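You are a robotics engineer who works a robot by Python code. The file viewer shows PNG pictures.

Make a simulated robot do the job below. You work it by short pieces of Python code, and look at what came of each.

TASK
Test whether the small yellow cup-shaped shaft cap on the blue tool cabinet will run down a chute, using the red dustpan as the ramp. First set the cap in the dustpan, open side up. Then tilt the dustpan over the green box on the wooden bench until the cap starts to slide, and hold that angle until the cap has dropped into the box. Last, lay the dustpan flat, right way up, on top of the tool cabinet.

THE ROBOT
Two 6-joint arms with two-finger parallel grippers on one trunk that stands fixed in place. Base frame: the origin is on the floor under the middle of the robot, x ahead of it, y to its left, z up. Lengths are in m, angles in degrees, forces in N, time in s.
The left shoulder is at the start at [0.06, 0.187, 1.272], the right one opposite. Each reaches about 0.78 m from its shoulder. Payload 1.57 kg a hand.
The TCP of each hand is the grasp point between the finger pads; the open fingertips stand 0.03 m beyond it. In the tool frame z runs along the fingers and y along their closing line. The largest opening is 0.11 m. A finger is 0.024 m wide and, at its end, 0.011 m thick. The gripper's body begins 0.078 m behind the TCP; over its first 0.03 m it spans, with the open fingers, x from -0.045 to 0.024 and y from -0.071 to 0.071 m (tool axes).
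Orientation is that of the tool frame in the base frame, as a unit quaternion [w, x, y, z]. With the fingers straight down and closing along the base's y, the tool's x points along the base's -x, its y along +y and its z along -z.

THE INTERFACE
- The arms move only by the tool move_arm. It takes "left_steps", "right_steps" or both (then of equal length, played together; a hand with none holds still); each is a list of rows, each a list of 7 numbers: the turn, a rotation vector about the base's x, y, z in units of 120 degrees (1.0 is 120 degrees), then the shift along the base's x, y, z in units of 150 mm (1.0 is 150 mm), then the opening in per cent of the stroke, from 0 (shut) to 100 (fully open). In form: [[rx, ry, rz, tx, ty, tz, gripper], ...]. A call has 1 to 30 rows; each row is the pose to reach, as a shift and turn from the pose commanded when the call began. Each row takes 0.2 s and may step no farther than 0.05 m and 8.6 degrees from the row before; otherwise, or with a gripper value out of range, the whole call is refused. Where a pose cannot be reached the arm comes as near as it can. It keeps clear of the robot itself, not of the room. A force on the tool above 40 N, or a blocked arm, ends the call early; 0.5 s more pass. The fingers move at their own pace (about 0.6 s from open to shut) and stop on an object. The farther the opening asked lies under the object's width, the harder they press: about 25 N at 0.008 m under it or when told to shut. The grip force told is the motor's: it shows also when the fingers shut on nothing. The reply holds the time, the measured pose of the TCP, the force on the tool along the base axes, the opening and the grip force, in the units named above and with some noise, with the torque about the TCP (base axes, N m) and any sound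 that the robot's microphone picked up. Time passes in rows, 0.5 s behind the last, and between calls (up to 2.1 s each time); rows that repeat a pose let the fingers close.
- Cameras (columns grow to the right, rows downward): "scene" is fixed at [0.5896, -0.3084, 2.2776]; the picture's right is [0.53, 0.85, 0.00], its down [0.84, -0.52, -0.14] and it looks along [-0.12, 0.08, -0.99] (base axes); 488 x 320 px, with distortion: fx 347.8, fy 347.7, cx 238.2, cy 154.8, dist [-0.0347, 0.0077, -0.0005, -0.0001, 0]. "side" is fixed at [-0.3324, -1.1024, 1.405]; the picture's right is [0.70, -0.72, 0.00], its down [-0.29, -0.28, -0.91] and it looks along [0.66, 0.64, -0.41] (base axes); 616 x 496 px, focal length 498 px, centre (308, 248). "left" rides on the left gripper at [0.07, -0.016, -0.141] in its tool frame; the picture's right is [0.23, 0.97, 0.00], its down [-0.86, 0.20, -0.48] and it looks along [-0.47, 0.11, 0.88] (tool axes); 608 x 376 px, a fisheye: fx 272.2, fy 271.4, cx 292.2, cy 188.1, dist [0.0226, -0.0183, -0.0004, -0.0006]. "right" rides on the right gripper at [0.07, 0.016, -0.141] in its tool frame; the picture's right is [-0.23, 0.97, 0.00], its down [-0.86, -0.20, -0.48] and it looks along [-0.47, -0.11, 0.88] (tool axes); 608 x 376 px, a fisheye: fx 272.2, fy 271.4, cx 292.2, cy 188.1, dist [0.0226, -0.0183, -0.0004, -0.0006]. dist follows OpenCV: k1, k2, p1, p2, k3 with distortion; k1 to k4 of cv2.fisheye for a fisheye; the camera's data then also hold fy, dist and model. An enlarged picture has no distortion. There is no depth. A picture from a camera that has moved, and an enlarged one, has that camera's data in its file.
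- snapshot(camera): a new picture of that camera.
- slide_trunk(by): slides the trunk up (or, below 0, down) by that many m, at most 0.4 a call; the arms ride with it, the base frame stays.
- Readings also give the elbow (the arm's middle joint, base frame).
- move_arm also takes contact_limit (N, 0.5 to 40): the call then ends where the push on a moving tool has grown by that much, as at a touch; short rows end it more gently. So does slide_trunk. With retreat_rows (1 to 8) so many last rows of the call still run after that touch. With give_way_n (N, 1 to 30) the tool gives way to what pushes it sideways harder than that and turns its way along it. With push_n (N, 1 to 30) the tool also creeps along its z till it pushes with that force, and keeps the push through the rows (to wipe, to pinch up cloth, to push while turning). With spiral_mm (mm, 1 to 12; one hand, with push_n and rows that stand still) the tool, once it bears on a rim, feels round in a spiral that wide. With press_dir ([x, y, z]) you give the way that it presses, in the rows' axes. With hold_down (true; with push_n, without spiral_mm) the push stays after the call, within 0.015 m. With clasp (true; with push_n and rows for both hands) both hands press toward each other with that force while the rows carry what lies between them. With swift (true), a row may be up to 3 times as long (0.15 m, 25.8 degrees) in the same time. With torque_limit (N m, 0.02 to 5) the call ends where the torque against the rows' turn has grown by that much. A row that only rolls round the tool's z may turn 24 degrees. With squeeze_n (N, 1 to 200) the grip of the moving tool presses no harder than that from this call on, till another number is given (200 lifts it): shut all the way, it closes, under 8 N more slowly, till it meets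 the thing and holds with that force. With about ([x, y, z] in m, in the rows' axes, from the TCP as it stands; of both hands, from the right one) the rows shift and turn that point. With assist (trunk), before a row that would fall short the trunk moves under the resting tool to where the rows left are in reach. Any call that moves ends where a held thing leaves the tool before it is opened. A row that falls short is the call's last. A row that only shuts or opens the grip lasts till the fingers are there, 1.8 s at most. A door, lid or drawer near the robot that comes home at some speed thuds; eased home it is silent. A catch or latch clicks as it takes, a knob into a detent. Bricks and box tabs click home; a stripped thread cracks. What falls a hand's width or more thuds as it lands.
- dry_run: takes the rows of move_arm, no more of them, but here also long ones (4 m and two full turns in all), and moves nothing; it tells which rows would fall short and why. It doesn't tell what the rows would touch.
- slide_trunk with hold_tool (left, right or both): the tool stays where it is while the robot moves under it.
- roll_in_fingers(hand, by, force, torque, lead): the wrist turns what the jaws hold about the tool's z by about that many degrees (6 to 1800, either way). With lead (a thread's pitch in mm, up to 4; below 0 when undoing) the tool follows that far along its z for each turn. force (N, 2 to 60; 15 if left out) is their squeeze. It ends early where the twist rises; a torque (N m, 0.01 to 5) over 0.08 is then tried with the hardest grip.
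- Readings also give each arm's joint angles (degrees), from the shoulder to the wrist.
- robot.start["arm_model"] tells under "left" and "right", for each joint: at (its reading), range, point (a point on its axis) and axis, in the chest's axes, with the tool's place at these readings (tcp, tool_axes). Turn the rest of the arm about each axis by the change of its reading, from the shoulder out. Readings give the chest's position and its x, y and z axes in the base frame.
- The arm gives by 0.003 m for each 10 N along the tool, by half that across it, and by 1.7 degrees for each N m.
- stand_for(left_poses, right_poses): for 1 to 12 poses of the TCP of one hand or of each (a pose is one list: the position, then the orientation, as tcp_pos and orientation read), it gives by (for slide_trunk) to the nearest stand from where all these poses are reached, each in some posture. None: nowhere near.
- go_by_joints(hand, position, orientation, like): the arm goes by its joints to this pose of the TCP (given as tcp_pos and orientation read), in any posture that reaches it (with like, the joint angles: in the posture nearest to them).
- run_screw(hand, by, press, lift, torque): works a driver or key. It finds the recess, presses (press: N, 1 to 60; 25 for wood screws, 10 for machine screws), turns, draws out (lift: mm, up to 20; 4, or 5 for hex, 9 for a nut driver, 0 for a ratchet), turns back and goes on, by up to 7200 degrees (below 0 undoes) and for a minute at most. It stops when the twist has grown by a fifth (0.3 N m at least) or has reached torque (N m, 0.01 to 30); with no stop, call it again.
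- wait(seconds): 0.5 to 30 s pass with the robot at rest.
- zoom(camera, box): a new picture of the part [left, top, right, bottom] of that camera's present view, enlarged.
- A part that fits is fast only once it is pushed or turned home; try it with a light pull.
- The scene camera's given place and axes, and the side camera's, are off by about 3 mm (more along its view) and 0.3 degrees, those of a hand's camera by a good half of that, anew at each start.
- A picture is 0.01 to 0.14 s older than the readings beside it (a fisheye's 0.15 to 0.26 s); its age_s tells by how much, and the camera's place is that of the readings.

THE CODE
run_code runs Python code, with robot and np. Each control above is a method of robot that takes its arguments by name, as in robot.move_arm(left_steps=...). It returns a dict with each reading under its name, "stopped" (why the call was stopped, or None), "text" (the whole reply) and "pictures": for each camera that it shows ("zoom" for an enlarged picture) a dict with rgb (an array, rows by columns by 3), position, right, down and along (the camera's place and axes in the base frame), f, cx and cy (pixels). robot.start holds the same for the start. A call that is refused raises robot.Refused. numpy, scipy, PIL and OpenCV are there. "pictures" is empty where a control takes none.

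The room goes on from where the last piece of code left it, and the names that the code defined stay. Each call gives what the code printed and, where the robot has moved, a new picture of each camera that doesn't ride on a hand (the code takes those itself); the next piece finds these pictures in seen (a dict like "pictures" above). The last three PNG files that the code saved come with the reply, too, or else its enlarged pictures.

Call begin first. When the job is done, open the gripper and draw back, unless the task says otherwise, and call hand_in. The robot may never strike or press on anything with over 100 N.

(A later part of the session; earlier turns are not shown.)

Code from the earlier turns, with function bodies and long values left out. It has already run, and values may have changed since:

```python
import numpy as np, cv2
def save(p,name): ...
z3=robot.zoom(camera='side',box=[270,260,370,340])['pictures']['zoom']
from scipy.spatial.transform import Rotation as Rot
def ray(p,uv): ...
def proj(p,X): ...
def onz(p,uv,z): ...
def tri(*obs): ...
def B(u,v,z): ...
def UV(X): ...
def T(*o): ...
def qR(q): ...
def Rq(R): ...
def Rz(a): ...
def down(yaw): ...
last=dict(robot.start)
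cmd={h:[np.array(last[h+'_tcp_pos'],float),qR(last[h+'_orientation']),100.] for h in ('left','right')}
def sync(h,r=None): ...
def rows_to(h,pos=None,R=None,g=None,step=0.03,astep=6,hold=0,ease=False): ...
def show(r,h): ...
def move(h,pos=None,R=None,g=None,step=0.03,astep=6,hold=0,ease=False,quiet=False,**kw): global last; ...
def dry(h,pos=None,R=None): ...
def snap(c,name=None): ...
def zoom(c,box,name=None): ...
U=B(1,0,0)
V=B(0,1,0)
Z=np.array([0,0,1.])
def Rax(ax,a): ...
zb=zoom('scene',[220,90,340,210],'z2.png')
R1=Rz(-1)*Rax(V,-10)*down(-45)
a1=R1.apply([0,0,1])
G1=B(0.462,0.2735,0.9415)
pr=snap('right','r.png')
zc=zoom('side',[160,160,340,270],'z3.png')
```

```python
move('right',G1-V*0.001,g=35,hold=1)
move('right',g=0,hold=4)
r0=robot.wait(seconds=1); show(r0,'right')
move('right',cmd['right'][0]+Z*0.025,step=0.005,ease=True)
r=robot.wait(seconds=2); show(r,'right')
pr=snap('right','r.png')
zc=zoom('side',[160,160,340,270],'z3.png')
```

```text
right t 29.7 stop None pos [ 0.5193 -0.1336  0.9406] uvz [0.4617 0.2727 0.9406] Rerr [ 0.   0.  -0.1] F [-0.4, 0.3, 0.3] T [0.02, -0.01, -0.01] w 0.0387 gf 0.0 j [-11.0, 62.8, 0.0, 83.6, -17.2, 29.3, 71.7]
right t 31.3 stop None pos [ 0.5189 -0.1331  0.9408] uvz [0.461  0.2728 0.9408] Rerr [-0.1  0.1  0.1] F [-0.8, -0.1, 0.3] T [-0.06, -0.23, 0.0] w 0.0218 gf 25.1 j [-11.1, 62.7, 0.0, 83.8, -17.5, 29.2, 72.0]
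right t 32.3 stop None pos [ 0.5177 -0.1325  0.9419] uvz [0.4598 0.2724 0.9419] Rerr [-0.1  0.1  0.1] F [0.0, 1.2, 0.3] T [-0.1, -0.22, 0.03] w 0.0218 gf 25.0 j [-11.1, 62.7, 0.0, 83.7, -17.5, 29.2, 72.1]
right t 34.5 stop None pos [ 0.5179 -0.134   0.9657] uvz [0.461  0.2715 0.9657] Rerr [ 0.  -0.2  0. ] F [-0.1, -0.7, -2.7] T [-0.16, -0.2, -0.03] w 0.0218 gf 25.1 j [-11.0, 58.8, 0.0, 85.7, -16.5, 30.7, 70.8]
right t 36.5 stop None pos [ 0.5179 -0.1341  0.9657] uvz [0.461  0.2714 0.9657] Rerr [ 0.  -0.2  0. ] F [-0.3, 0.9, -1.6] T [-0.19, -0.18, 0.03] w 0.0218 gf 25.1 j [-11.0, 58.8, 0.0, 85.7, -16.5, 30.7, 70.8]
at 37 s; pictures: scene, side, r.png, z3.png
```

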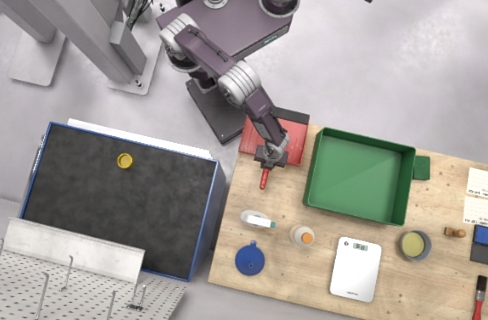

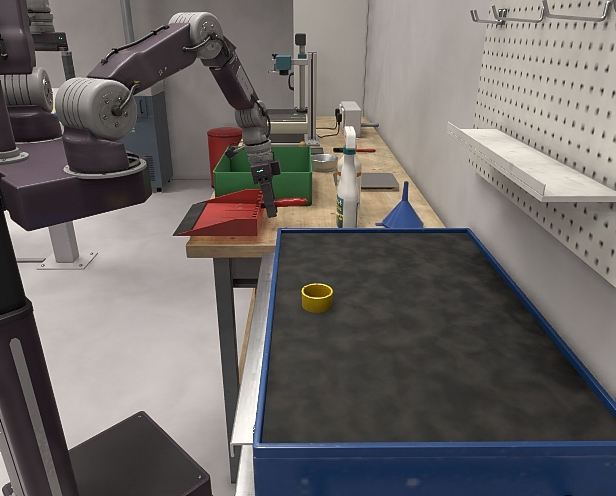

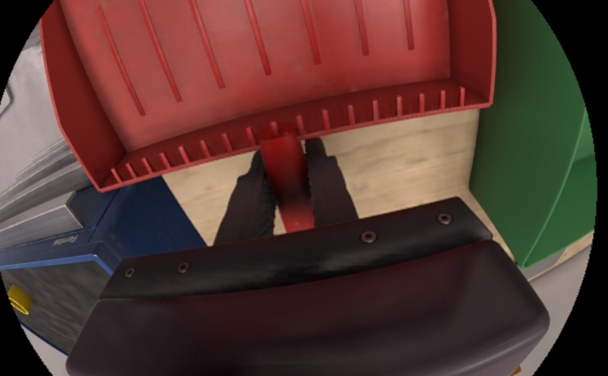

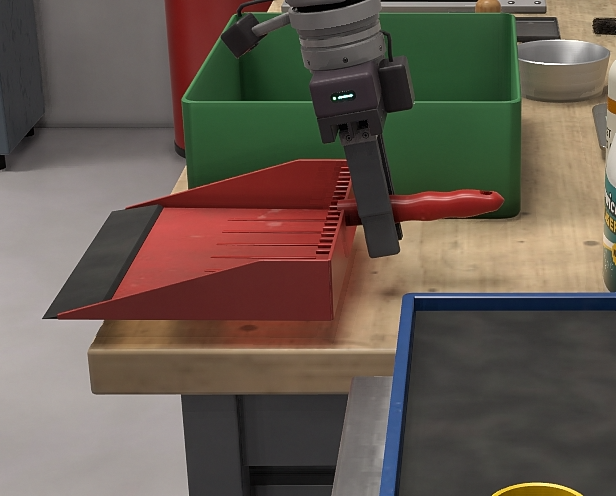

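```python
from scipy.optimize import least_squares
AM=robot.start['arm_model']
def fk(h,q,chest=np.array([0,0,1.2716])):
    m=AM[h];R=np.eye(3);t=np.zeros(3);pts=[]
    for i in range(7):
        a=np.array(m['axis'][i]);p=np.array(m['point'][i])
        pts.append(R@p+t+chest)
        if np.linalg.norm(a)<.5: continue
        Ri=Rot.from_rotvec(a/np.linalg.norm(a)*np.radians(q[i]-m['at'][i])).as_matrix()
        t=R@(p-Ri@p)+t;R=R@Ri
    return R@np.array(m['tcp'])+t+chest,Rot.from_matrix(R@np.array(m['tool_axes']).T),pts
idx=[0,1,3,4,5,6]
def ik(h,pos,R,q0,dz=0):
    rg=np.array(AM[h]['range'])[idx]
    def full(x): q=np.zeros(7);q[idx]=x;return q
    def f(x):
        p,Rr,_=fk(h,full(x),np.array([0,0,1.2716+dz]));return np.r_[(p-pos)*10,(Rr*R.inv()).as_rotvec()]
    s=least_squares(f,np.clip(np.array(q0,float)[idx],rg[:,0]+.1,rg[:,1]-.1),bounds=(rg[:,0],rg[:,1]))
    return full(s.x).round(0),round(float(np.linalg.norm(s.fun)),3)
q=last['right_joint angles'];print(fk('right',q)[0],last['right_tcp_pos'])
def hand(heading,lean,camtop=True):
    # heading of the pan in uv; lean>0: wrist behind the handle
    R=Rax(V,-lean)*down(135 if camtop else -45)
    return Rz(heading)*R
print(UV(hand(90,40).apply([0,0,1])),UV(hand(90,40).apply([1,0,0])))
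print('turn',ik('right',B(0.40,0.177,1.08),Rz(-89)*R1,[0,40,0,90,0,40,150]),ik('right',B(0.40,0.177,0.94),Rz(-89)*R1,[0,40,0,90,0,40,150]))
for lean in (25,35):
  for ct in (True,False):
    print('lean',lean,'camtop',ct)
    q=[0,40,0,110,40,30,100 if ct else -80]
    for name,p,R in [('pre',B(0.40,0.13,1.03),hand(90,lean,ct)),('grip',B(0.40,0.175,0.941),hand(90,lean,ct)),('lift',B(0.40,0.175,1.08),hand(90,lean,ct)),('box0',B(0.43,0.31,1.08),hand(90,lean,ct)),('box20',B(0.43,0.33,1.13),hand(90,lean-20,ct)),('box35',B(0.43,0.34,1.17),hand(90,lean-35,ct)),('back',B(0.45,0.0,1.10),hand(80,lean,ct)),('cab up',B(0.62,-0.2,1.10),hand(10,lean,ct)),('cab',B(0.62,-0.2,1.0),hand(10,lean,ct))]:
        q,e=ik('right',p,R,q);print('  ',name,q,e)
```

```text
[ 0.5174 -0.1331  0.9672] [0.5179, -0.134, 0.9657]
[ 0.      0.6428 -0.766 ] [0.     0.766  0.6428]
turn (array([ -9.,  35.,   0., 104.,  -8.,  50., 149.]), 0.0) (array([ -9.,  57.,   0., 101., -12.,  31., 154.]), 0.0)
lean 25 camtop True
   pre [ 18.  33.   0. 138.  98.  22.  21.] 0.0
   grip [ 10.  54.   0. 127. 128.  26.  -2.] 0.0
   lift [ 10.  25.   0. 132.  69.  22.  60.] 0.0
   box0 [ -4.  39.   0. 101.  40.  26. 105.] 0.0
   box20 [-12.  47.   0.  68.   3.  62. 146.] 0.0
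   box35 [-16.  69.   0.  14.  -5. 103. 150.] 0.051
   back [ 48.  18.   0. 136.  51.  33.  52.] 0.0
   cab up [ 65.  33.   0. 108.  36.  21. 118.] 0.0
   cab [ 65.  49.   0. 107.  81.  13.  72.] 0.0
lean 25 camtop False
   pre [  18.   33.    0.  138.   98.   22. -159.] 0.0
   grip [  10.   54.    0.  125.  117.   24. -172.] 0.044
   lift [  10.   25.    0.  132.   69.   22. -120.] 0.0
   box0 [ -4.  39.   0. 101.  40.  26. -75.] 0.0
   box20 [-12.  47.   0.  68.   3.  62. -34.] 0.0
   box35 [-16.  69.   0.  14.  -5. 103. -30.] 0.051
   back [  48.   18.    0.  136.   51.   33. -128.] 0.0
   cab up [ 65.  33.   0. 108.  36.  21. -62.] 0.0
   cab [  65.   49.    0.  108.   81.   13. -109.] 0.0
lean 35 camtop True
   pre [ 26.  37.   0. 141. 107.  35.   3.] 0.0
   grip [ 16.  58.   0. 130. 128.  39. -11.] 0.0
   lift [ 16.  27.   0. 138.  95.  30.  28.] 0.0
   box0 [ -0.  39.   0. 110.  78.  24.  64.] 0.0
   box20 [ -9.  40.   0.  82.  12.  46. 137.] 0.0
   box35 [-14.  52.   0.  47.   0.  81. 149.] 0.0
   back [ 56.  22.   0. 138.  63.  40.  32.] 0.0
   cab up [ 69.  32.   0. 117.  87.  19.  64.] 0.0
   cab [ 69.  50.   0. 115. 127.  24.  22.] 0.0
lean 35 camtop False
   pre [  26.   37.    0.  140.  102.   34. -172.] 0.027
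   grip [  17.   57.    0.  124.  110.   34. -172.] 0.114
   lift [  16.   27.    0.  138.   95.   30. -152.] 0.0
   box0 [  -0.   39.    0.  110.   78.   24. -116.] 0.0
   box20 [ -9.  40.   0.  82.  12.  46. -43.] 0.0
   box35 [-14.  52.   0.  47.   0.  81. -31.] 0.0
   back [  56.   22.    0.  138.   63.   40. -148.] 0.0
   cab up [  69.   32.    0.  117.   88.   19. -116.] 0.0
   cab [  69.   50.    0.  115.  127.   24. -158.] 0.0
at 37 s; pictures: none, as the robot has not moved
```

```python
move('right',B(0.461,0.25,1.08),ease=True,step=0.02)
R2=Rz(-89)*R1
dry('right',B(0.40,0.172,1.08),R2)
move('right',B(0.40,0.172,1.08),R2,ease=True,astep=5)
pr=snap('right','r.png')
```

```text
right t 39.0 stop None pos [ 0.5001 -0.1502  1.0803] uvz [0.4598 0.2474 1.0803] Rerr [ 0.1 -0.  -0.3] F [0.9, 0.0, -2.7] T [-0.2, -0.2, 0.03] w 0.0218 gf 24.7 j [-9.4, 40.2, 0.0, 93.1, -12.5, 41.5, 64.7]
every row is in reach
right t 44.9 stop None pos [ 0.4015 -0.1607  1.079 ] uvz [0.3975 0.1703 1.079 ] Rerr [ 0.  -0.3 -0.1] F [0.4, -0.2, -1.7] T [-0.21, 0.16, 0.01] w 0.0218 gf 24.9 j [-8.6, 33.8, 0.0, 106.3, -8.0, 48.0, 149.5]
at 45 s; pictures: scene, side, r.png
```

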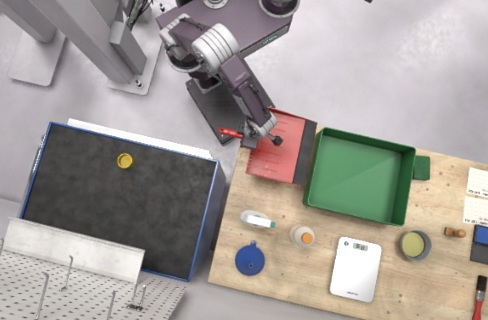

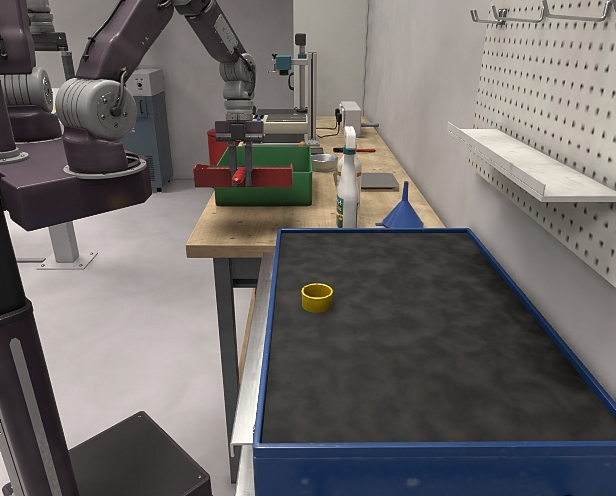

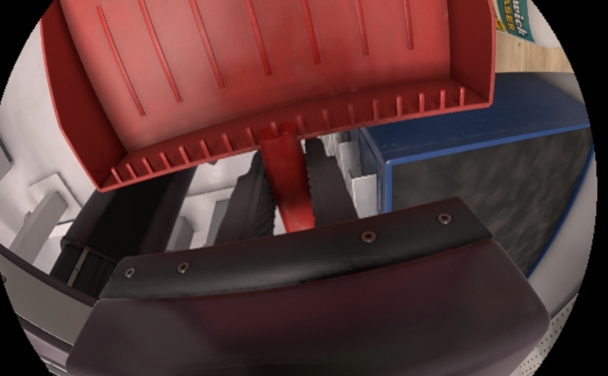

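```python
sync('right')
cmd['right'][1]=R2
zb=zoom('scene',[230,95,350,215],'z2.png')
P=np.array(last['right_tcp_pos'])
pts=[P+V*0.243+U*s*0.121-Z*0.043 for s in (-1,1)]+[B(0.29,0.44,1.007),B(0.57,0.44,1.007)]
print(proj(zb,pts))
```

```text
[[316.1161  72.3145]
 [281.0829 244.4733]
 [328.3138  90.543 ]
 [288.8231 287.0296]]
at 45 s; pictures: z2.png
```

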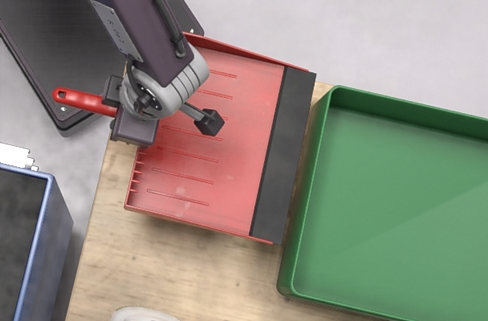

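```python
move('right',B(0.40,0.170,0.965),R2,ease=True,step=0.015)
move('right',B(0.40,0.170,0.938),R2,step=0.002,contact_limit=3)
r=robot.wait(seconds=1); show(r,'right')
zc=zoom('side',[160,160,340,270],'z3.png')
```

```text
right t 47.5 stop None pos [ 0.4041 -0.165   0.9663] uvz [0.4024 0.1691 0.9663] Rerr [-0.1 -0.2 -0. ] F [0.7, -1.1, -3.1] T [-0.2, 0.18, 0.01] w 0.0218 gf 24.9 j [-8.0, 51.6, 0.0, 105.0, -11.5, 31.7, 153.4]
right t 51.0 stop stopped in row 14 (right hand): the force on the tool changed by as much as was asked; the commanded pose now lies on the row's line, as far along as the tool got pos [ 0.4033 -0.1629  0.9433] uvz [0.4004 0.17   0.9433] Rerr [0. 0. 0.] F [0.2, -0.3, -1.3] T [-0.02, 0.28, -0.01] w 0.0218 gf 24.9 j [-8.1, 55.7, 0.0, 103.6, -12.2, 29.1, 154.3]
right t 52.0 stop None pos [ 0.4034 -0.1629  0.9433] uvz [0.4004 0.1701 0.9433] Rerr [ 0.  -0.1 -0.1] F [0.1, 0.8, 0.2] T [0.09, 0.26, 0.05] w 0.0218 gf 25.2 j [-8.1, 55.6, 0.0, 103.6, -12.1, 29.0, 154.2]
at 52 s; pictures: scene, side, z3.png
```

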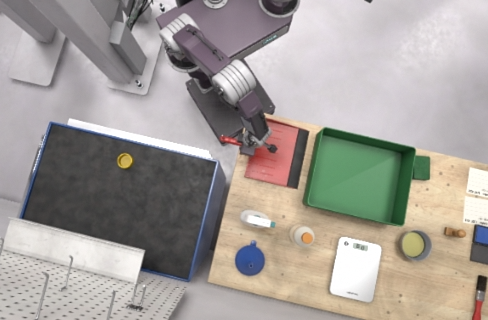

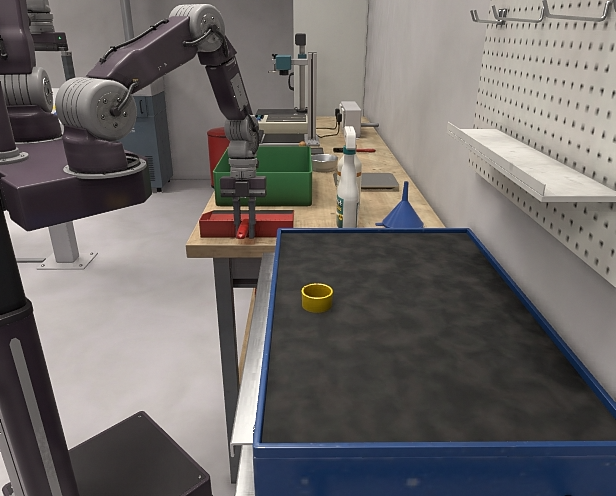

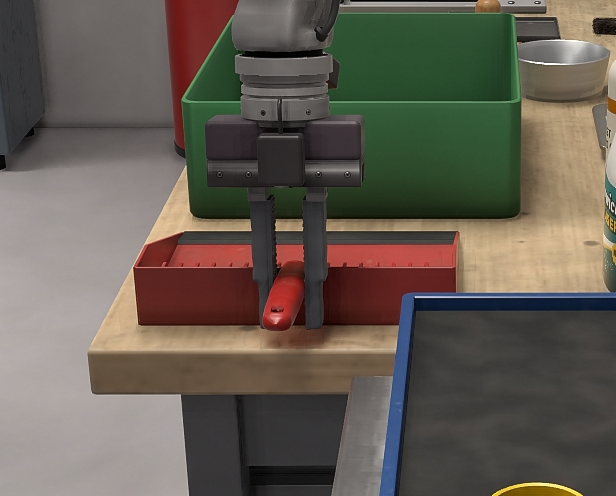

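```python
cmd['right'][1]=R2
move('right',g=60,hold=2)
move('right',cmd['right'][0]-R2.apply([0,0,1])*0.06,step=0.01,contact_limit=4)
move('right',B(0.41,0.16,1.12),ease=True)
Rc=down(-45)
CAP=np.array([0.2241,-0.5837,0.9853])
q=last['right_joint angles']
for yaw in (-45,-90):
  for p in (B(0.45,0,1.15),CAP+Z*0.13,CAP,B(0.40,0.27,1.05),B(0.40,0.27,0.93)):
    q,e=ik('right',p,down(yaw),q);print(yaw,q,e)
```

```text
right t 52.9 stop None pos [ 0.4036 -0.1625  0.9433] uvz [0.4003 0.1705 0.9433] Rerr [-0.3  0.1 -0.1] F [-0.3, -0.2, -0.8] T [-0.01, 0.02, 0.02] w 0.0663 gf 0.0 j [-8.3, 55.9, 0.0, 103.0, -12.5, 29.8, 154.7]
right t 56.5 stop None pos [ 0.4111 -0.1564  1.002 ] uvz [0.4013 0.1801 1.002 ] Rerr [-0.3  0.1 -0.1] F [-0.6, 0.1, -0.2] T [-0.01, 0.02, 0.01] w 0.0663 gf 0.1 j [-9.1, 47.2, 0.0, 102.9, -9.7, 38.5, 152.2]
right t 58.3 stop None pos [ 0.4044 -0.176   1.1202] uvz [0.4104 0.1615 1.1202] Rerr [-0.1  0.  -0. ] F [-0.6, 1.0, -0.9] T [0.01, 0.04, 0.0] w 0.0663 gf 0.1 j [-6.2, 29.2, 0.0, 103.7, -7.8, 55.2, 146.2]
-45 [ 27.  11.   0. 123.   0.  45.  18.] 0.0
-45 [ 68.  39.   0.  86.   0.  55. -23.] 0.0
-45 [ 68.  55.   0.  88.   0.  37. -23.] 0.0
-45 [-13.  45.   0.  91.   0.  44.  58.] 0.0
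-45 [-13.  63.   0.  87.   0.  30.  58.] 0.0
-90 [ 27.  11.   0. 123.   0.  45.  63.] 0.0
-90 [68. 39.  0. 86.  0. 55. 22.] 0.0
-90 [68. 55.  0. 88.  0. 37. 22.] 0.0
-90 [-13.  45.   0.  91.   0.  44. 103.] 0.0
-90 [-13.  63.   0.  87.   0.  30. 103.] 0.0
at 58 s; pictures: scene, side
```

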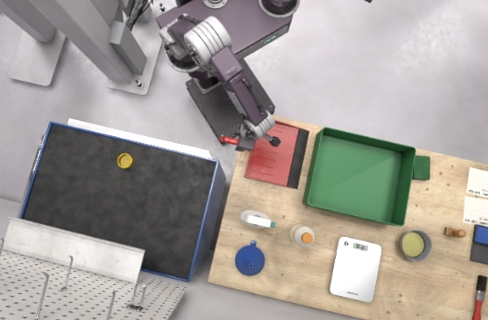

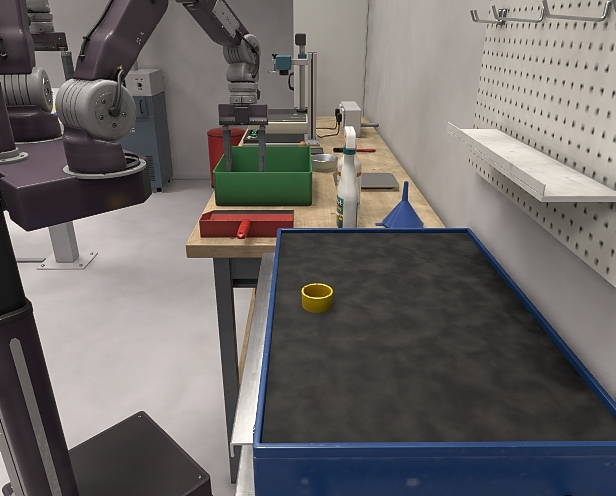

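```python
Rc=down(-135)
move('right',B(0.52,-0.03,1.13),Rc,g=100,ease=True)
move('right',CAP+Z*0.10,Rc,ease=True)
pr=snap('right','r.png')
zc=zoom('side',[270,240,370,320],'z3.png')
print(proj(pr,[CAP]))
o,d=ray(z3,(290,326)); 
hd=d.copy();hd[2]=0;hd/=np.linalg.norm(hd)
front=CAP-hd*0.0268
t=((front-o)@hd)/(d@hd); print('mat z',(o+d*t))
```

```text
right t 61.7 stop None pos [ 0.3458 -0.3888  1.1287] uvz [ 0.5194 -0.0304  1.1287] Rerr [-0.1 -0.3 -0.1] F [0.1, 0.1, -0.1] T [-0.02, -0.01, 0.01] w 0.1099 gf 0.1 j [35.1, 23.1, 0.0, 110.4, 0.1, 46.2, 100.0]
right t 64.8 stop None pos [ 0.2232 -0.5836  1.083 ] uvz [ 0.5705 -0.2548  1.083 ] Rerr [-0.1 -0.1 -0.1] F [-0.3, -0.8, -0.4] T [-0.01, 0.04, 0.01] w 0.1099 gf 0.1 j [67.5, 41.4, 0.0, 89.0, 0.2, 49.4, 67.5]
[[293.0563 133.7864]]
mat z [ 0.2045 -0.602   0.958 ]
at 65 s; pictures: scene, side, r.png, z3.png
```

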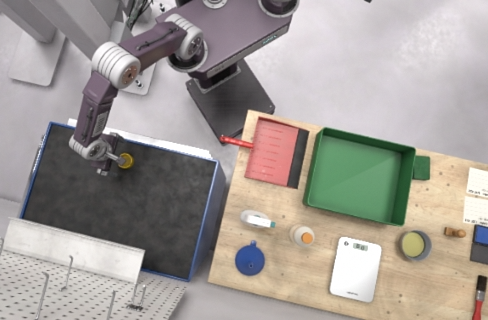

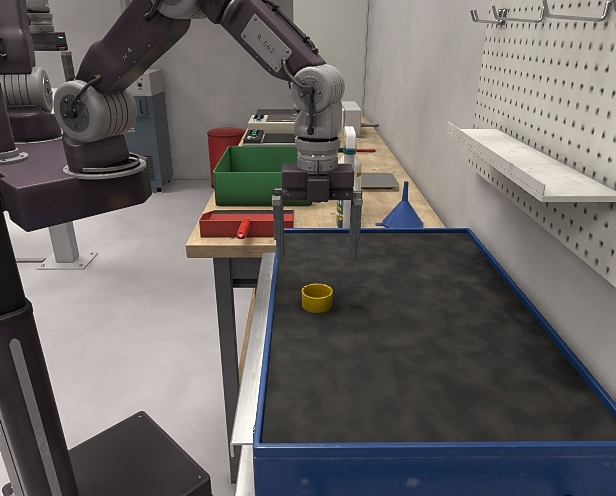

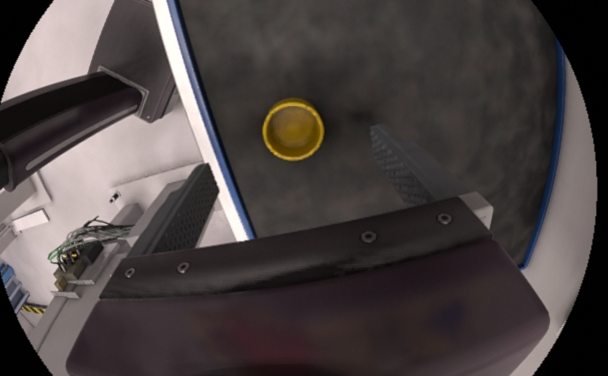

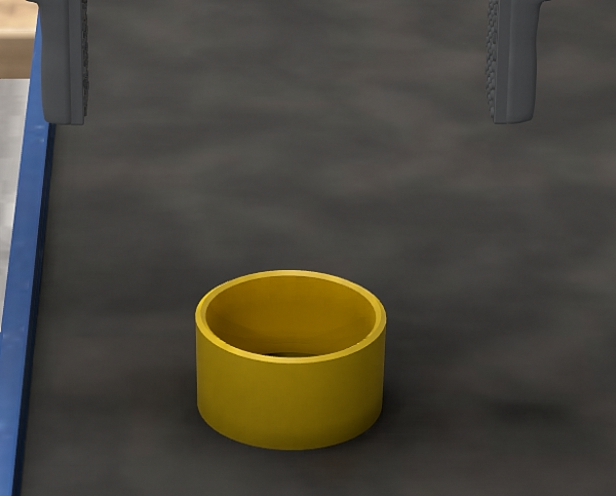

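```python
print(UV(onz(pr,(293.5,131.5),0.9853)),UV(CAP))
GC=CAP+V*0.001; GC[2]=0.9935
move('right',GC+Z*0.04,Rc,step=0.012,contact_limit=3)
pr=snap('right')
def yellow(p):
    hsv=cv2.cvtColor(p['rgb'],cv2.COLOR_RGB2HSV)
    m=((hsv[...,0]>17)&(hsv[...,0]<35)&(hsv[...,1]>130)&(hsv[...,2]>50)).astype(np.uint8)
    n,l,st,c=cv2.connectedComponentsWithStats(m)
    if n<2: return None
    i=1+np.argmax(st[1:,4]);return c[i],st[i]
y=yellow(pr);print(y,proj(pr,[CAP-Z*0.005]))
if np.linalg.norm(y[0]-proj(pr,[CAP-Z*0.005])[0])<15:
    move('right',GC,Rc,step=0.008,contact_limit=3)
pr=snap('right','r.png')
zc=zoom('side',[270,240,370,320],'z3.png')
```

```text
[ 0.5721 -0.2522  0.9853] [ 0.5712 -0.2543  0.9853]
right t 67.3 stop None pos [ 0.2249 -0.5823  1.0308] uvz [ 0.5708 -0.2527  1.0308] Rerr [-0.1 -0.1 -0.1] F [-0.3, 0.2, -0.4] T [-0.02, 0.03, 0.01] w 0.1099 gf 0.1 j [67.4, 47.8, 0.0, 90.1, 0.1, 41.9, 67.7]
(array([293.1244, 148.0914]), array([ 255,  108,   76,   79, 4455], dtype=int32)) [[292.3142 153.0781]]
right t 69.3 stop None pos [ 0.2262 -0.5824  0.9908] uvz [ 0.5718 -0.2519  0.9908] Rerr [-0.1 -0.1 -0.2] F [1.0, 0.1, 0.2] T [0.0, 0.0, -0.01] w 0.1099 gf 0.0 j [67.2, 53.5, 0.0, 89.4, 0.2, 37.0, 67.9]
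at 69 s; pictures: scene, side, r.png, z3.png
```

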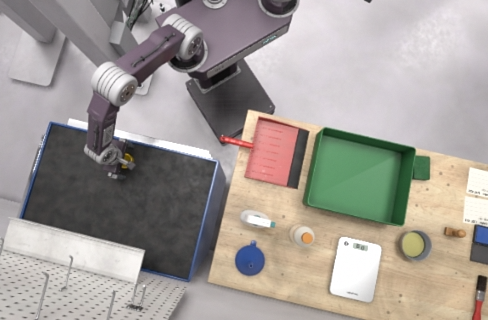

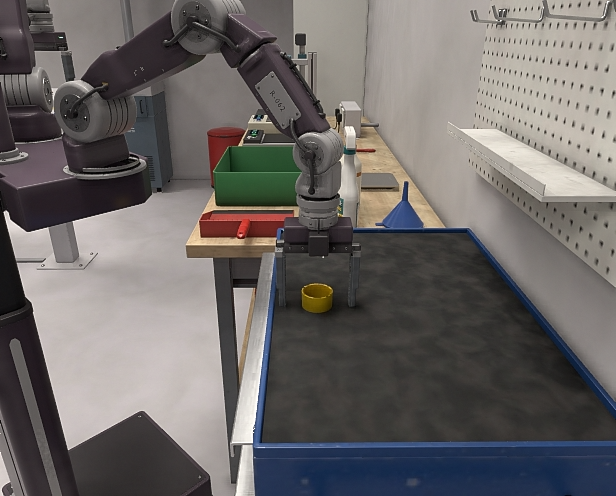

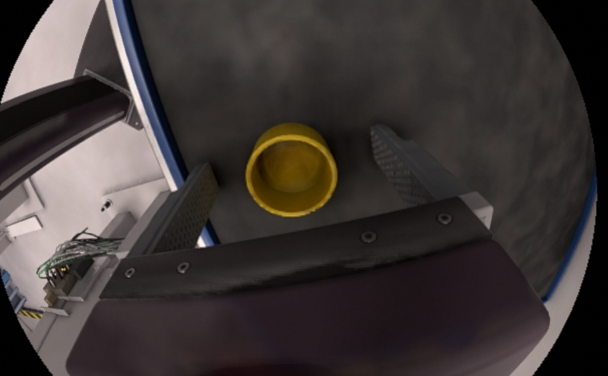

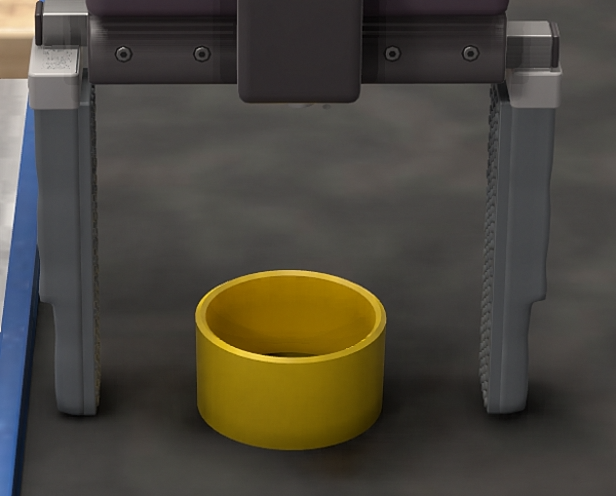

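```python
move('right',g=62,hold=1)
move('right',g=0,hold=6,squeeze_n=10)
zgrip=last['right_tcp_pos'][2]
move('right',cmd['right'][0]+Z*0.09,ease=True,step=0.02)
pr=snap('right','r.png')
zc=zoom('side',[260,200,380,320],'z3.png')
```

```text
right t 70.3 stop None pos [ 0.2267 -0.5822  0.9908] uvz [ 0.572  -0.2514  0.9908] Rerr [-0.1 -0.1 -0.1] F [-0.7, 0.4, 0.9] T [0.0, 0.0, 0.01] w 0.0684 gf 0.0 j [67.2, 53.4, 0.0, 89.3, 0.2, 37.1, 67.8]
right t 72.9 stop None pos [ 0.2256 -0.5835  0.9906] uvz [ 0.5721 -0.2531  0.9906] Rerr [ 0.1 -0.1 -0.1] F [0.2, -0.6, 0.8] T [0.01, 0.06, -0.02] w 0.0524 gf 8.7 j [67.3, 53.7, 0.0, 88.9, 0.2, 37.5, 67.7]
right t 75.0 stop None pos [ 0.2261 -0.5832  1.0804] uvz [ 0.5723 -0.2525  1.0804] Rerr [ 0.1 -0.2 -0.1] F [0.9, 0.0, 0.5] T [0.01, -0.02, 0.01] w 0.0524 gf 8.9 j [67.3, 41.9, 0.0, 88.4, 0.2, 49.7, 67.7]
at 75 s; pictures: scene, side, r.png, z3.png
```

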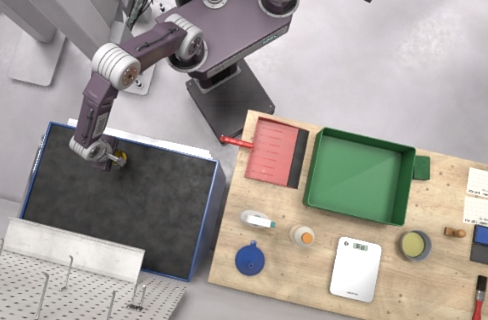

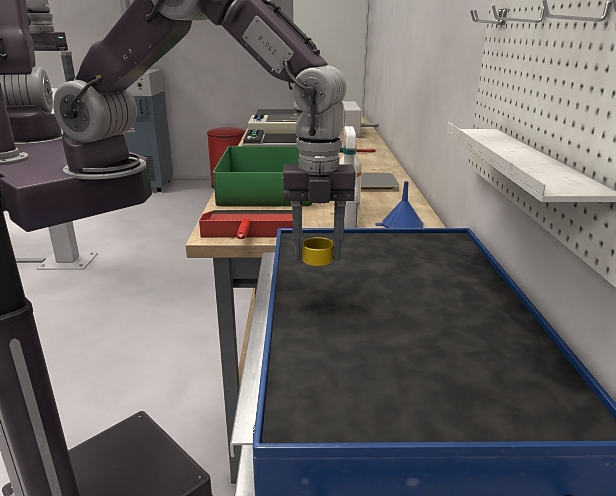

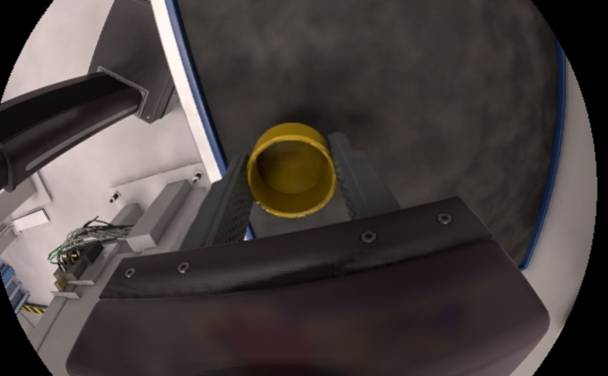

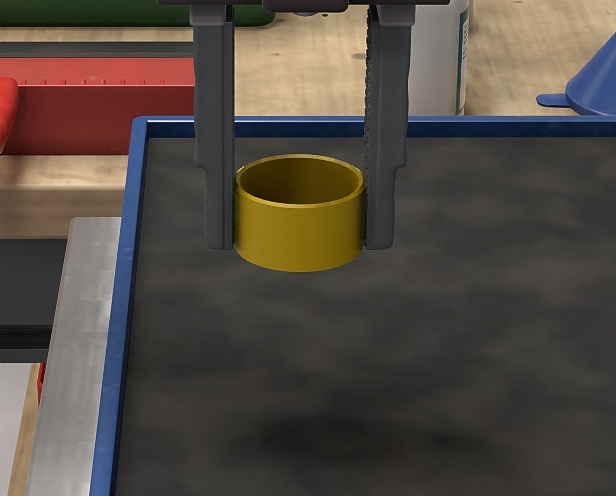

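```python
move('right',B(0.48,0.03,1.08),Rc,ease=True)
move('right',B(0.40,0.275,1.05),Rc,ease=True)
move('right',B(0.40,0.275,0.985),Rc,ease=True,step=0.02)
pr=snap('right','r.png')
zb=zoom('scene',[210,100,330,200],'z2.png')
```

```text
right t 78.6 stop None pos [ 0.3613 -0.3166  1.0787] uvz [0.4793 0.0316 1.0787] Rerr [ 0.  -0.1 -0.2] F [0.7, -0.5, 0.5] T [0.02, -0.01, -0.03] w 0.0524 gf 8.2 j [23.4, 27.0, 0.0, 119.1, 0.2, 33.9, 111.6]
right t 82.3 stop None pos [ 0.4792 -0.0874  1.0488] uvz [0.4006 0.277  1.0488] Rerr [ 0.  -0.1 -0.1] F [0.3, 0.2, -0.2] T [0.01, 0.03, 0.02] w 0.0524 gf 9.0 j [-13.2, 45.8, 0.0, 89.5, 0.1, 44.6, 148.3]
right t 83.8 stop None pos [ 0.4775 -0.0878  0.9827] uvz [0.3997 0.2756 0.9827] Rerr [ 0.  -0.1 -0.1] F [0.4, 0.3, -0.4] T [-0.02, -0.03, 0.02] w 0.0524 gf 8.7 j [-13.3, 54.7, 0.0, 89.0, 0.1, 36.2, 148.4]
at 84 s; pictures: scene, side, r.png, z2.png
```

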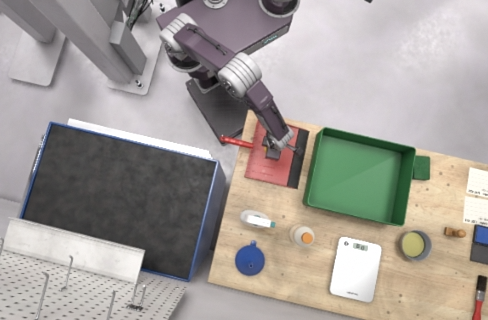

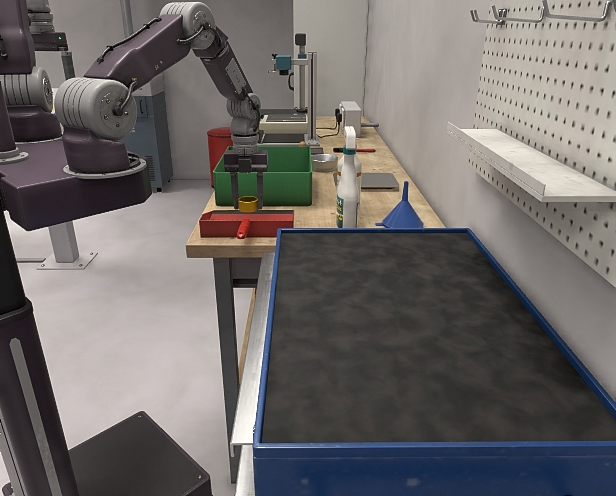

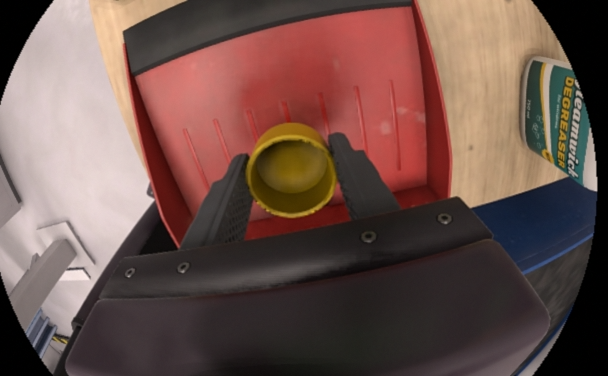

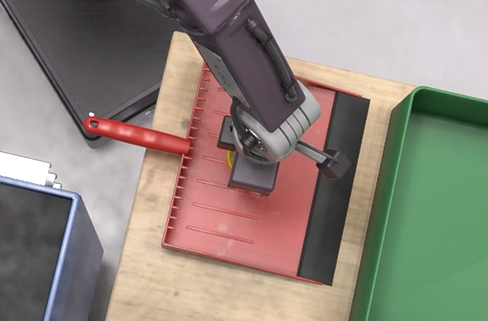

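```python
move('right',B(0.40,0.275,0.948),Rc,step=0.008,contact_limit=3)
if not last['stopped']: move('right',B(0.40,0.275,0.928),Rc,step=0.0015,contact_limit=2)
r=robot.wait(seconds=1); show(r,'right')
pr=snap('right','r.png')
```

```text
right t 85.9 stop None pos [ 0.4788 -0.0883  0.9466] uvz [0.401  0.2761 0.9466] Rerr [ 0.  -0.1 -0.1] F [0.3, -0.3, -0.3] T [0.02, 0.0, 0.0] w 0.0524 gf 8.8 j [-13.2, 60.4, 0.0, 86.9, 0.1, 32.5, 148.2]
right t 88.3 stop stopped in row 10 (right hand): the force on the tool changed by as much as was asked; the commanded pose now lies on the row's line, as far along as the tool got pos [ 0.4787 -0.0889  0.9364] uvz [0.4014 0.2756 0.9364] Rerr [0. 0. 0.] F [-0.9, 0.2, -0.4] T [0.0, 0.01, 0.0] w 0.0524 gf 9.2 j [-13.2, 62.2, 0.0, 86.1, 0.1, 31.6, 148.2]
right t 89.3 stop None pos [ 0.4785 -0.0889  0.9365] uvz [0.4012 0.2755 0.9365] Rerr [0. 0. 0.] F [-0.1, 0.1, 0.2] T [0.03, 0.02, 0.01] w 0.0524 gf 8.7 j [-13.2, 62.2, 0.0, 86.1, 0.1, 31.6, 148.3]
at 89 s; pictures: scene, side, r.png
```

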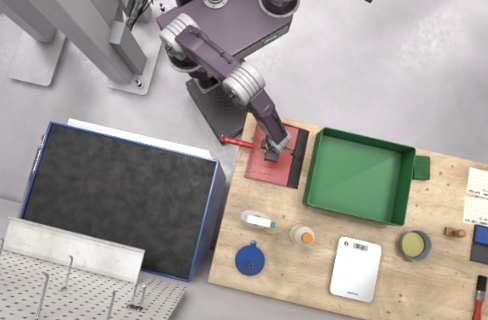

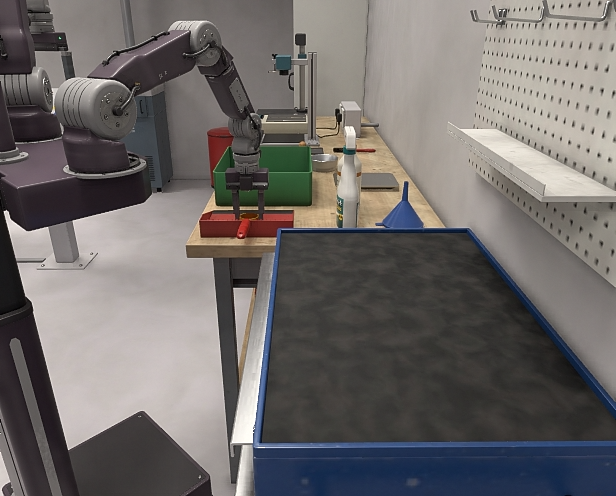

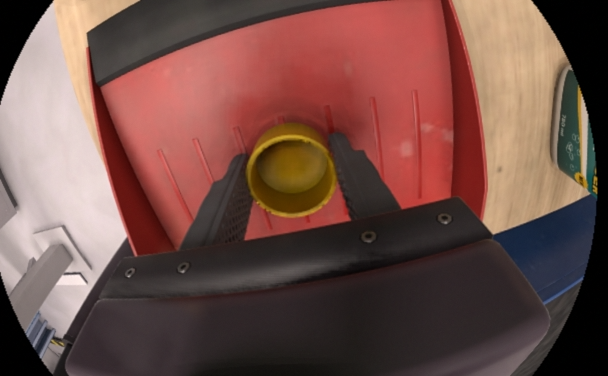

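```python
move('right',cmd['right'][0]-Z*0.001,Rc,hold=1)
move('right',g=72,hold=4)
move('right',cmd['right'][0]+Z*0.11,Rc,ease=True,step=0.02,squeeze_n=200)
pr=snap('right','r.png')
move('right',B(0.40,0.15,1.08),hand(90,15),ease=True)
pr2=snap('right','r2.png')
zb=zoom('scene',[210,100,330,200],'z2.png')
```

```text
right t 89.8 stop None pos [ 0.4781 -0.0879  0.935 ] uvz [0.4002 0.2759 0.935 ] Rerr [ 0.1 -0.2 -0.2] F [0.2, 0.3, 1.4] T [0.05, -0.03, -0.02] w 0.0524 gf 8.7 j [-13.2, 62.1, 0.0, 86.5, 0.2, 31.2, 148.2]
right t 91.4 stop None pos [ 0.4788 -0.0882  0.9353] uvz [0.4009 0.2762 0.9353] Rerr [ 0.  -0.1 -0.2] F [-1.0, 0.2, -0.5] T [0.0, 0.01, 0.0] w 0.0795 gf 0.0 j [-13.2, 62.3, 0.0, 86.2, 0.2, 31.4, 148.2]
right t 93.6 stop None pos [ 0.4771 -0.0873  1.0456] uvz [0.3991 0.2756 1.0456] Rerr [ 0.  -0.1 -0.2] F [1.0, 0.3, -0.7] T [0.0, -0.02, 0.0] w 0.0795 gf 0.0 j [-13.2, 46.0, 0.0, 90.1, 0.1, 43.7, 148.3]
right t 95.9 stop None pos [ 0.3882 -0.1776  1.0775] uvz [0.4001 0.1489 1.0775] Rerr [-0.1 -0.1  0. ] F [-1.1, -0.2, 0.1] T [0.01, 0.0, 0.01] w 0.0795 gf 0.0 j [6.8, 23.0, 0.0, 129.9, 34.4, 21.1, 96.5]
at 96 s; pictures: scene, side, r.png, r2.png, z2.png
```

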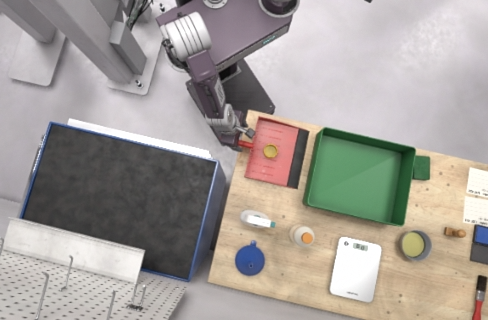

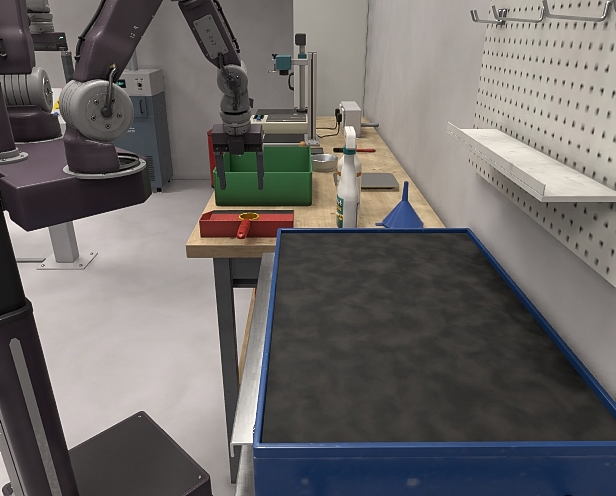

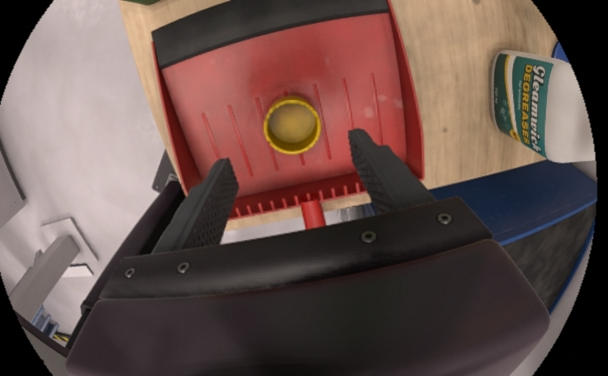

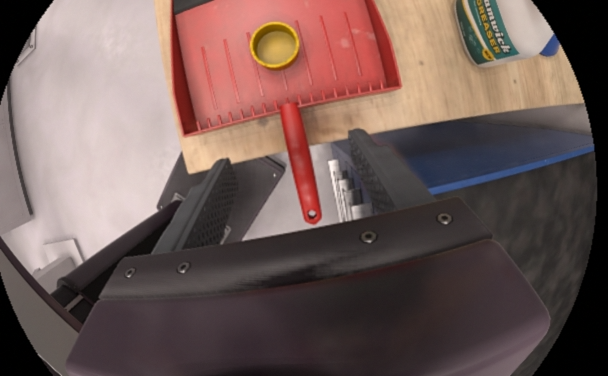

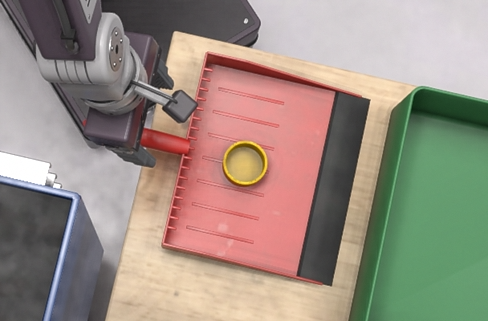

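```python
print('handle hand',UV(onz(pr2,(312,214),0.9556)),UV(onz(pr2,(289,104),0.9488)))
print('back top hand',UV(onz(pr2,(182,138),0.943)),UV(onz(pr2,(402,88),0.943)))
print('back top scene',UV(onz(zb,(205,52),0.943)),UV(onz(zb,(162,246),0.943)))
print('lip scene',UV(onz(zb,(370,98),0.8975)),UV(onz(zb,(332,286),0.8975)))
R3=hand(90,35);a3=R3.apply([0,0,1])
G3=B(0.4005,0.161,0.9425)
dry('right',G3+Z*0.07-V*0.01,R3)
move('right',G3+Z*0.07-V*0.01,R3,g=65,ease=True,astep=3,step=0.015)
pr=snap('right','r.png')
zc=zoom('side',[160,140,340,270],'z3.png')
print(proj(pr,[G3]))
```

```text
handle hand [0.4014 0.0853 0.9556] [0.4022 0.2043 0.9488]
back top hand [0.2743 0.1986 0.943 ] [0.5256 0.1997 0.943 ]
back top scene [0.2795 0.1966 0.943 ] [0.5247 0.1983 0.943 ]
lip scene [0.2787 0.413  0.8975] [0.5218 0.4139 0.8975]
every row is in reach
right t 98.5 stop None pos [ 0.3901 -0.1755  1.012 ] uvz [0.3999 0.1517 1.012 ] Rerr [-0.1  0.2 -0.1] F [-1.0, 0.0, 0.4] T [0.04, 0.01, -0.02] w 0.0714 gf 0.0 j [20.6, 41.7, 0.0, 138.7, 115.0, 35.0, -0.5]
[[301.3721 180.2879]]
at 98 s; pictures: scene, side, r.png, z3.png
```

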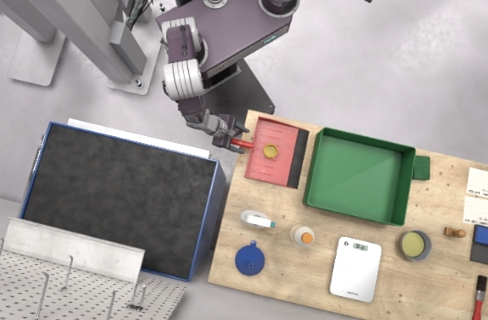

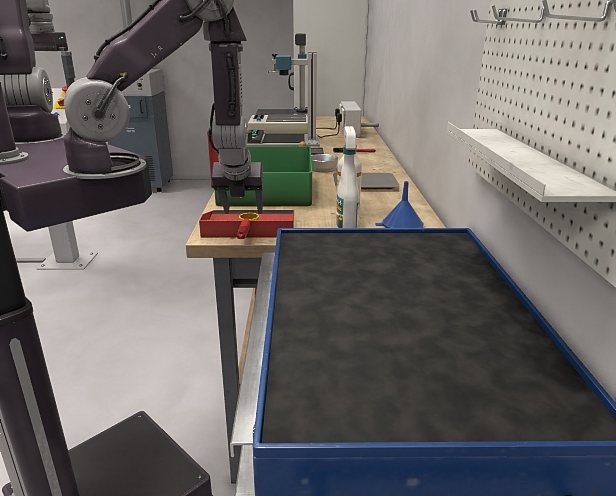

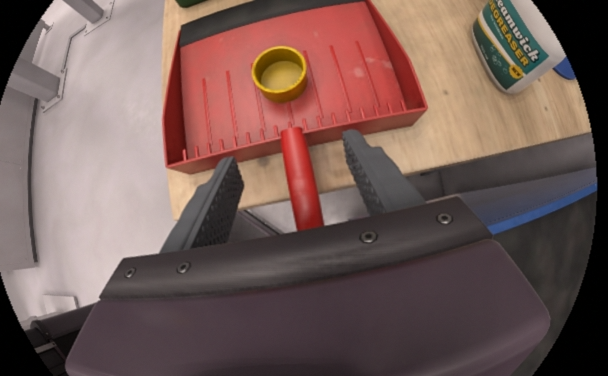

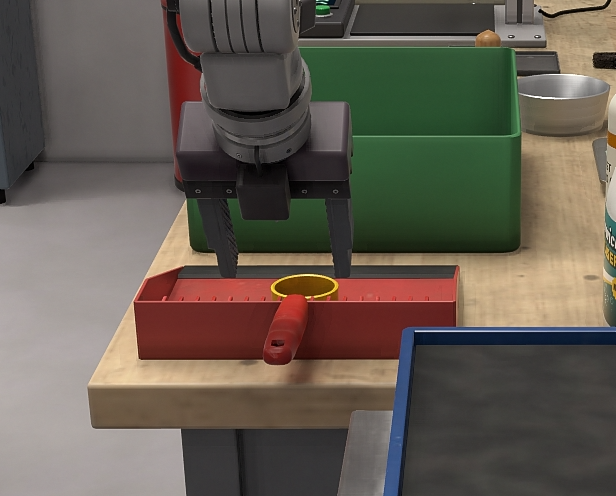

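```python
G3=B(0.4015,0.161,0.9425)
move('right',G3,R3,step=0.007,contact_limit=3)
pr=snap('right','r.png')
zc=zoom('side',[160,140,340,270],'z3.png')
```

```text
right t 101.7 stop None pos [ 0.3978 -0.1687  0.9415] uvz [0.4006 0.162  0.9415] Rerr [-0.   0.3 -0.3] F [-0.7, -0.8, -0.2] T [0.01, 0.01, -0.04] w 0.0714 gf 0.1 j [18.6, 58.0, 0.0, 131.4, 127.0, 39.8, -13.0]
at 102 s; pictures: scene, side, r.png, z3.png
```

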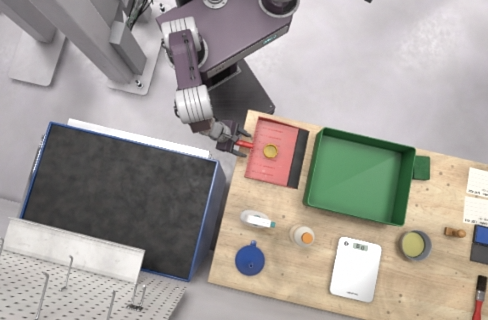

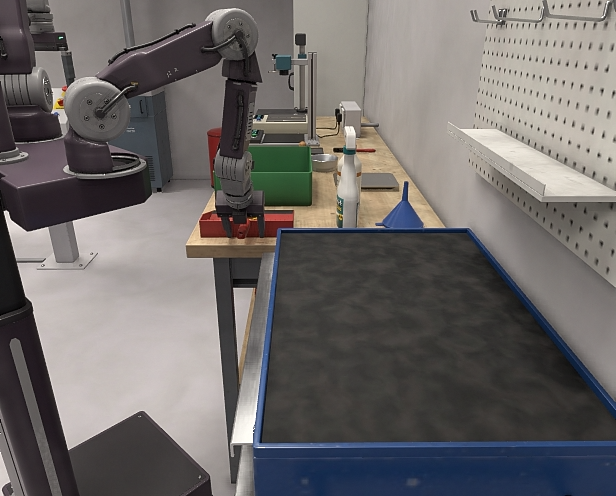

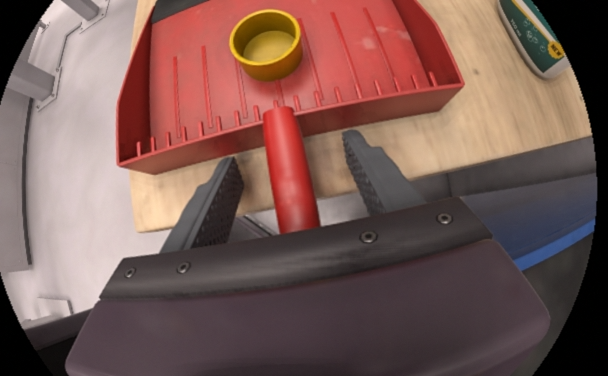

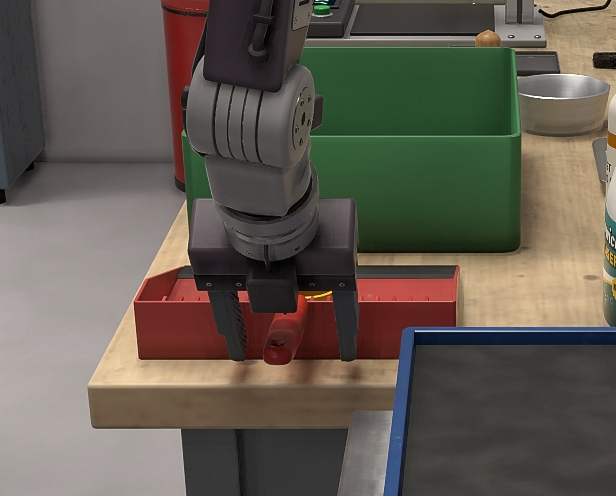

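```python
move('right',g=32,hold=1)
move('right',g=0,hold=4,squeeze_n=200)
pg0=snap('right');print(yellow(pg0))
move('right',cmd['right'][0]+Z*0.025,step=0.004,ease=True)
r=robot.wait(seconds=2); show(r,'right')
pr=snap('right','r.png');print(yellow(pr))
zc=zoom('side',[160,140,340,270],'z3.png')
```

```text
right t 102.4 stop None pos [ 0.3965 -0.1705  0.9409] uvz [0.4009 0.1598 0.9409] Rerr [-0.1  0.4 -0.2] F [-0.2, 0.2, 0.9] T [0.01, -0.03, 0.01] w 0.0354 gf 0.2 j [18.6, 58.1, 0.0, 131.5, 127.1, 39.8, -13.2]
right t 103.8 stop None pos [ 0.3968 -0.1694  0.9413] uvz [0.4004 0.1608 0.9413] Rerr [-0.1  0.4 -0.2] F [-0.7, -0.2, 0.0] T [-0.05, -0.01, -0.02] w 0.0217 gf 25.5 j [18.5, 58.0, 0.0, 131.4, 127.0, 39.7, -13.0]
(array([263.6608,  35.6775]), array([ 229,    8,   71,   57, 3113], dtype=int32))
right t 106.1 stop None pos [ 0.3977 -0.1694  0.9664] uvz [0.401  0.1614 0.9664] Rerr [-0.5  0.1 -0.3] F [0.0, -0.8, -1.7] T [-0.2, 0.21, -0.03] w 0.0217 gf 25.1 j [18.6, 52.3, 0.0, 134.2, 124.3, 38.0, -9.6]
right t 108.1 stop None pos [ 0.398  -0.1694  0.9664] uvz [0.4012 0.1616 0.9664] Rerr [-0.5  0.1 -0.3] F [0.2, 0.6, -2.0] T [-0.19, 0.2, -0.01] w 0.0217 gf 25.0 j [18.6, 52.3, 0.0, 134.2, 124.3, 38.0, -9.7]
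(array([263.7956,  35.8836]), array([ 229,    8,   71,   57, 3126], dtype=int32))
at 108 s; pictures: scene, side, r.png, z3.png
```

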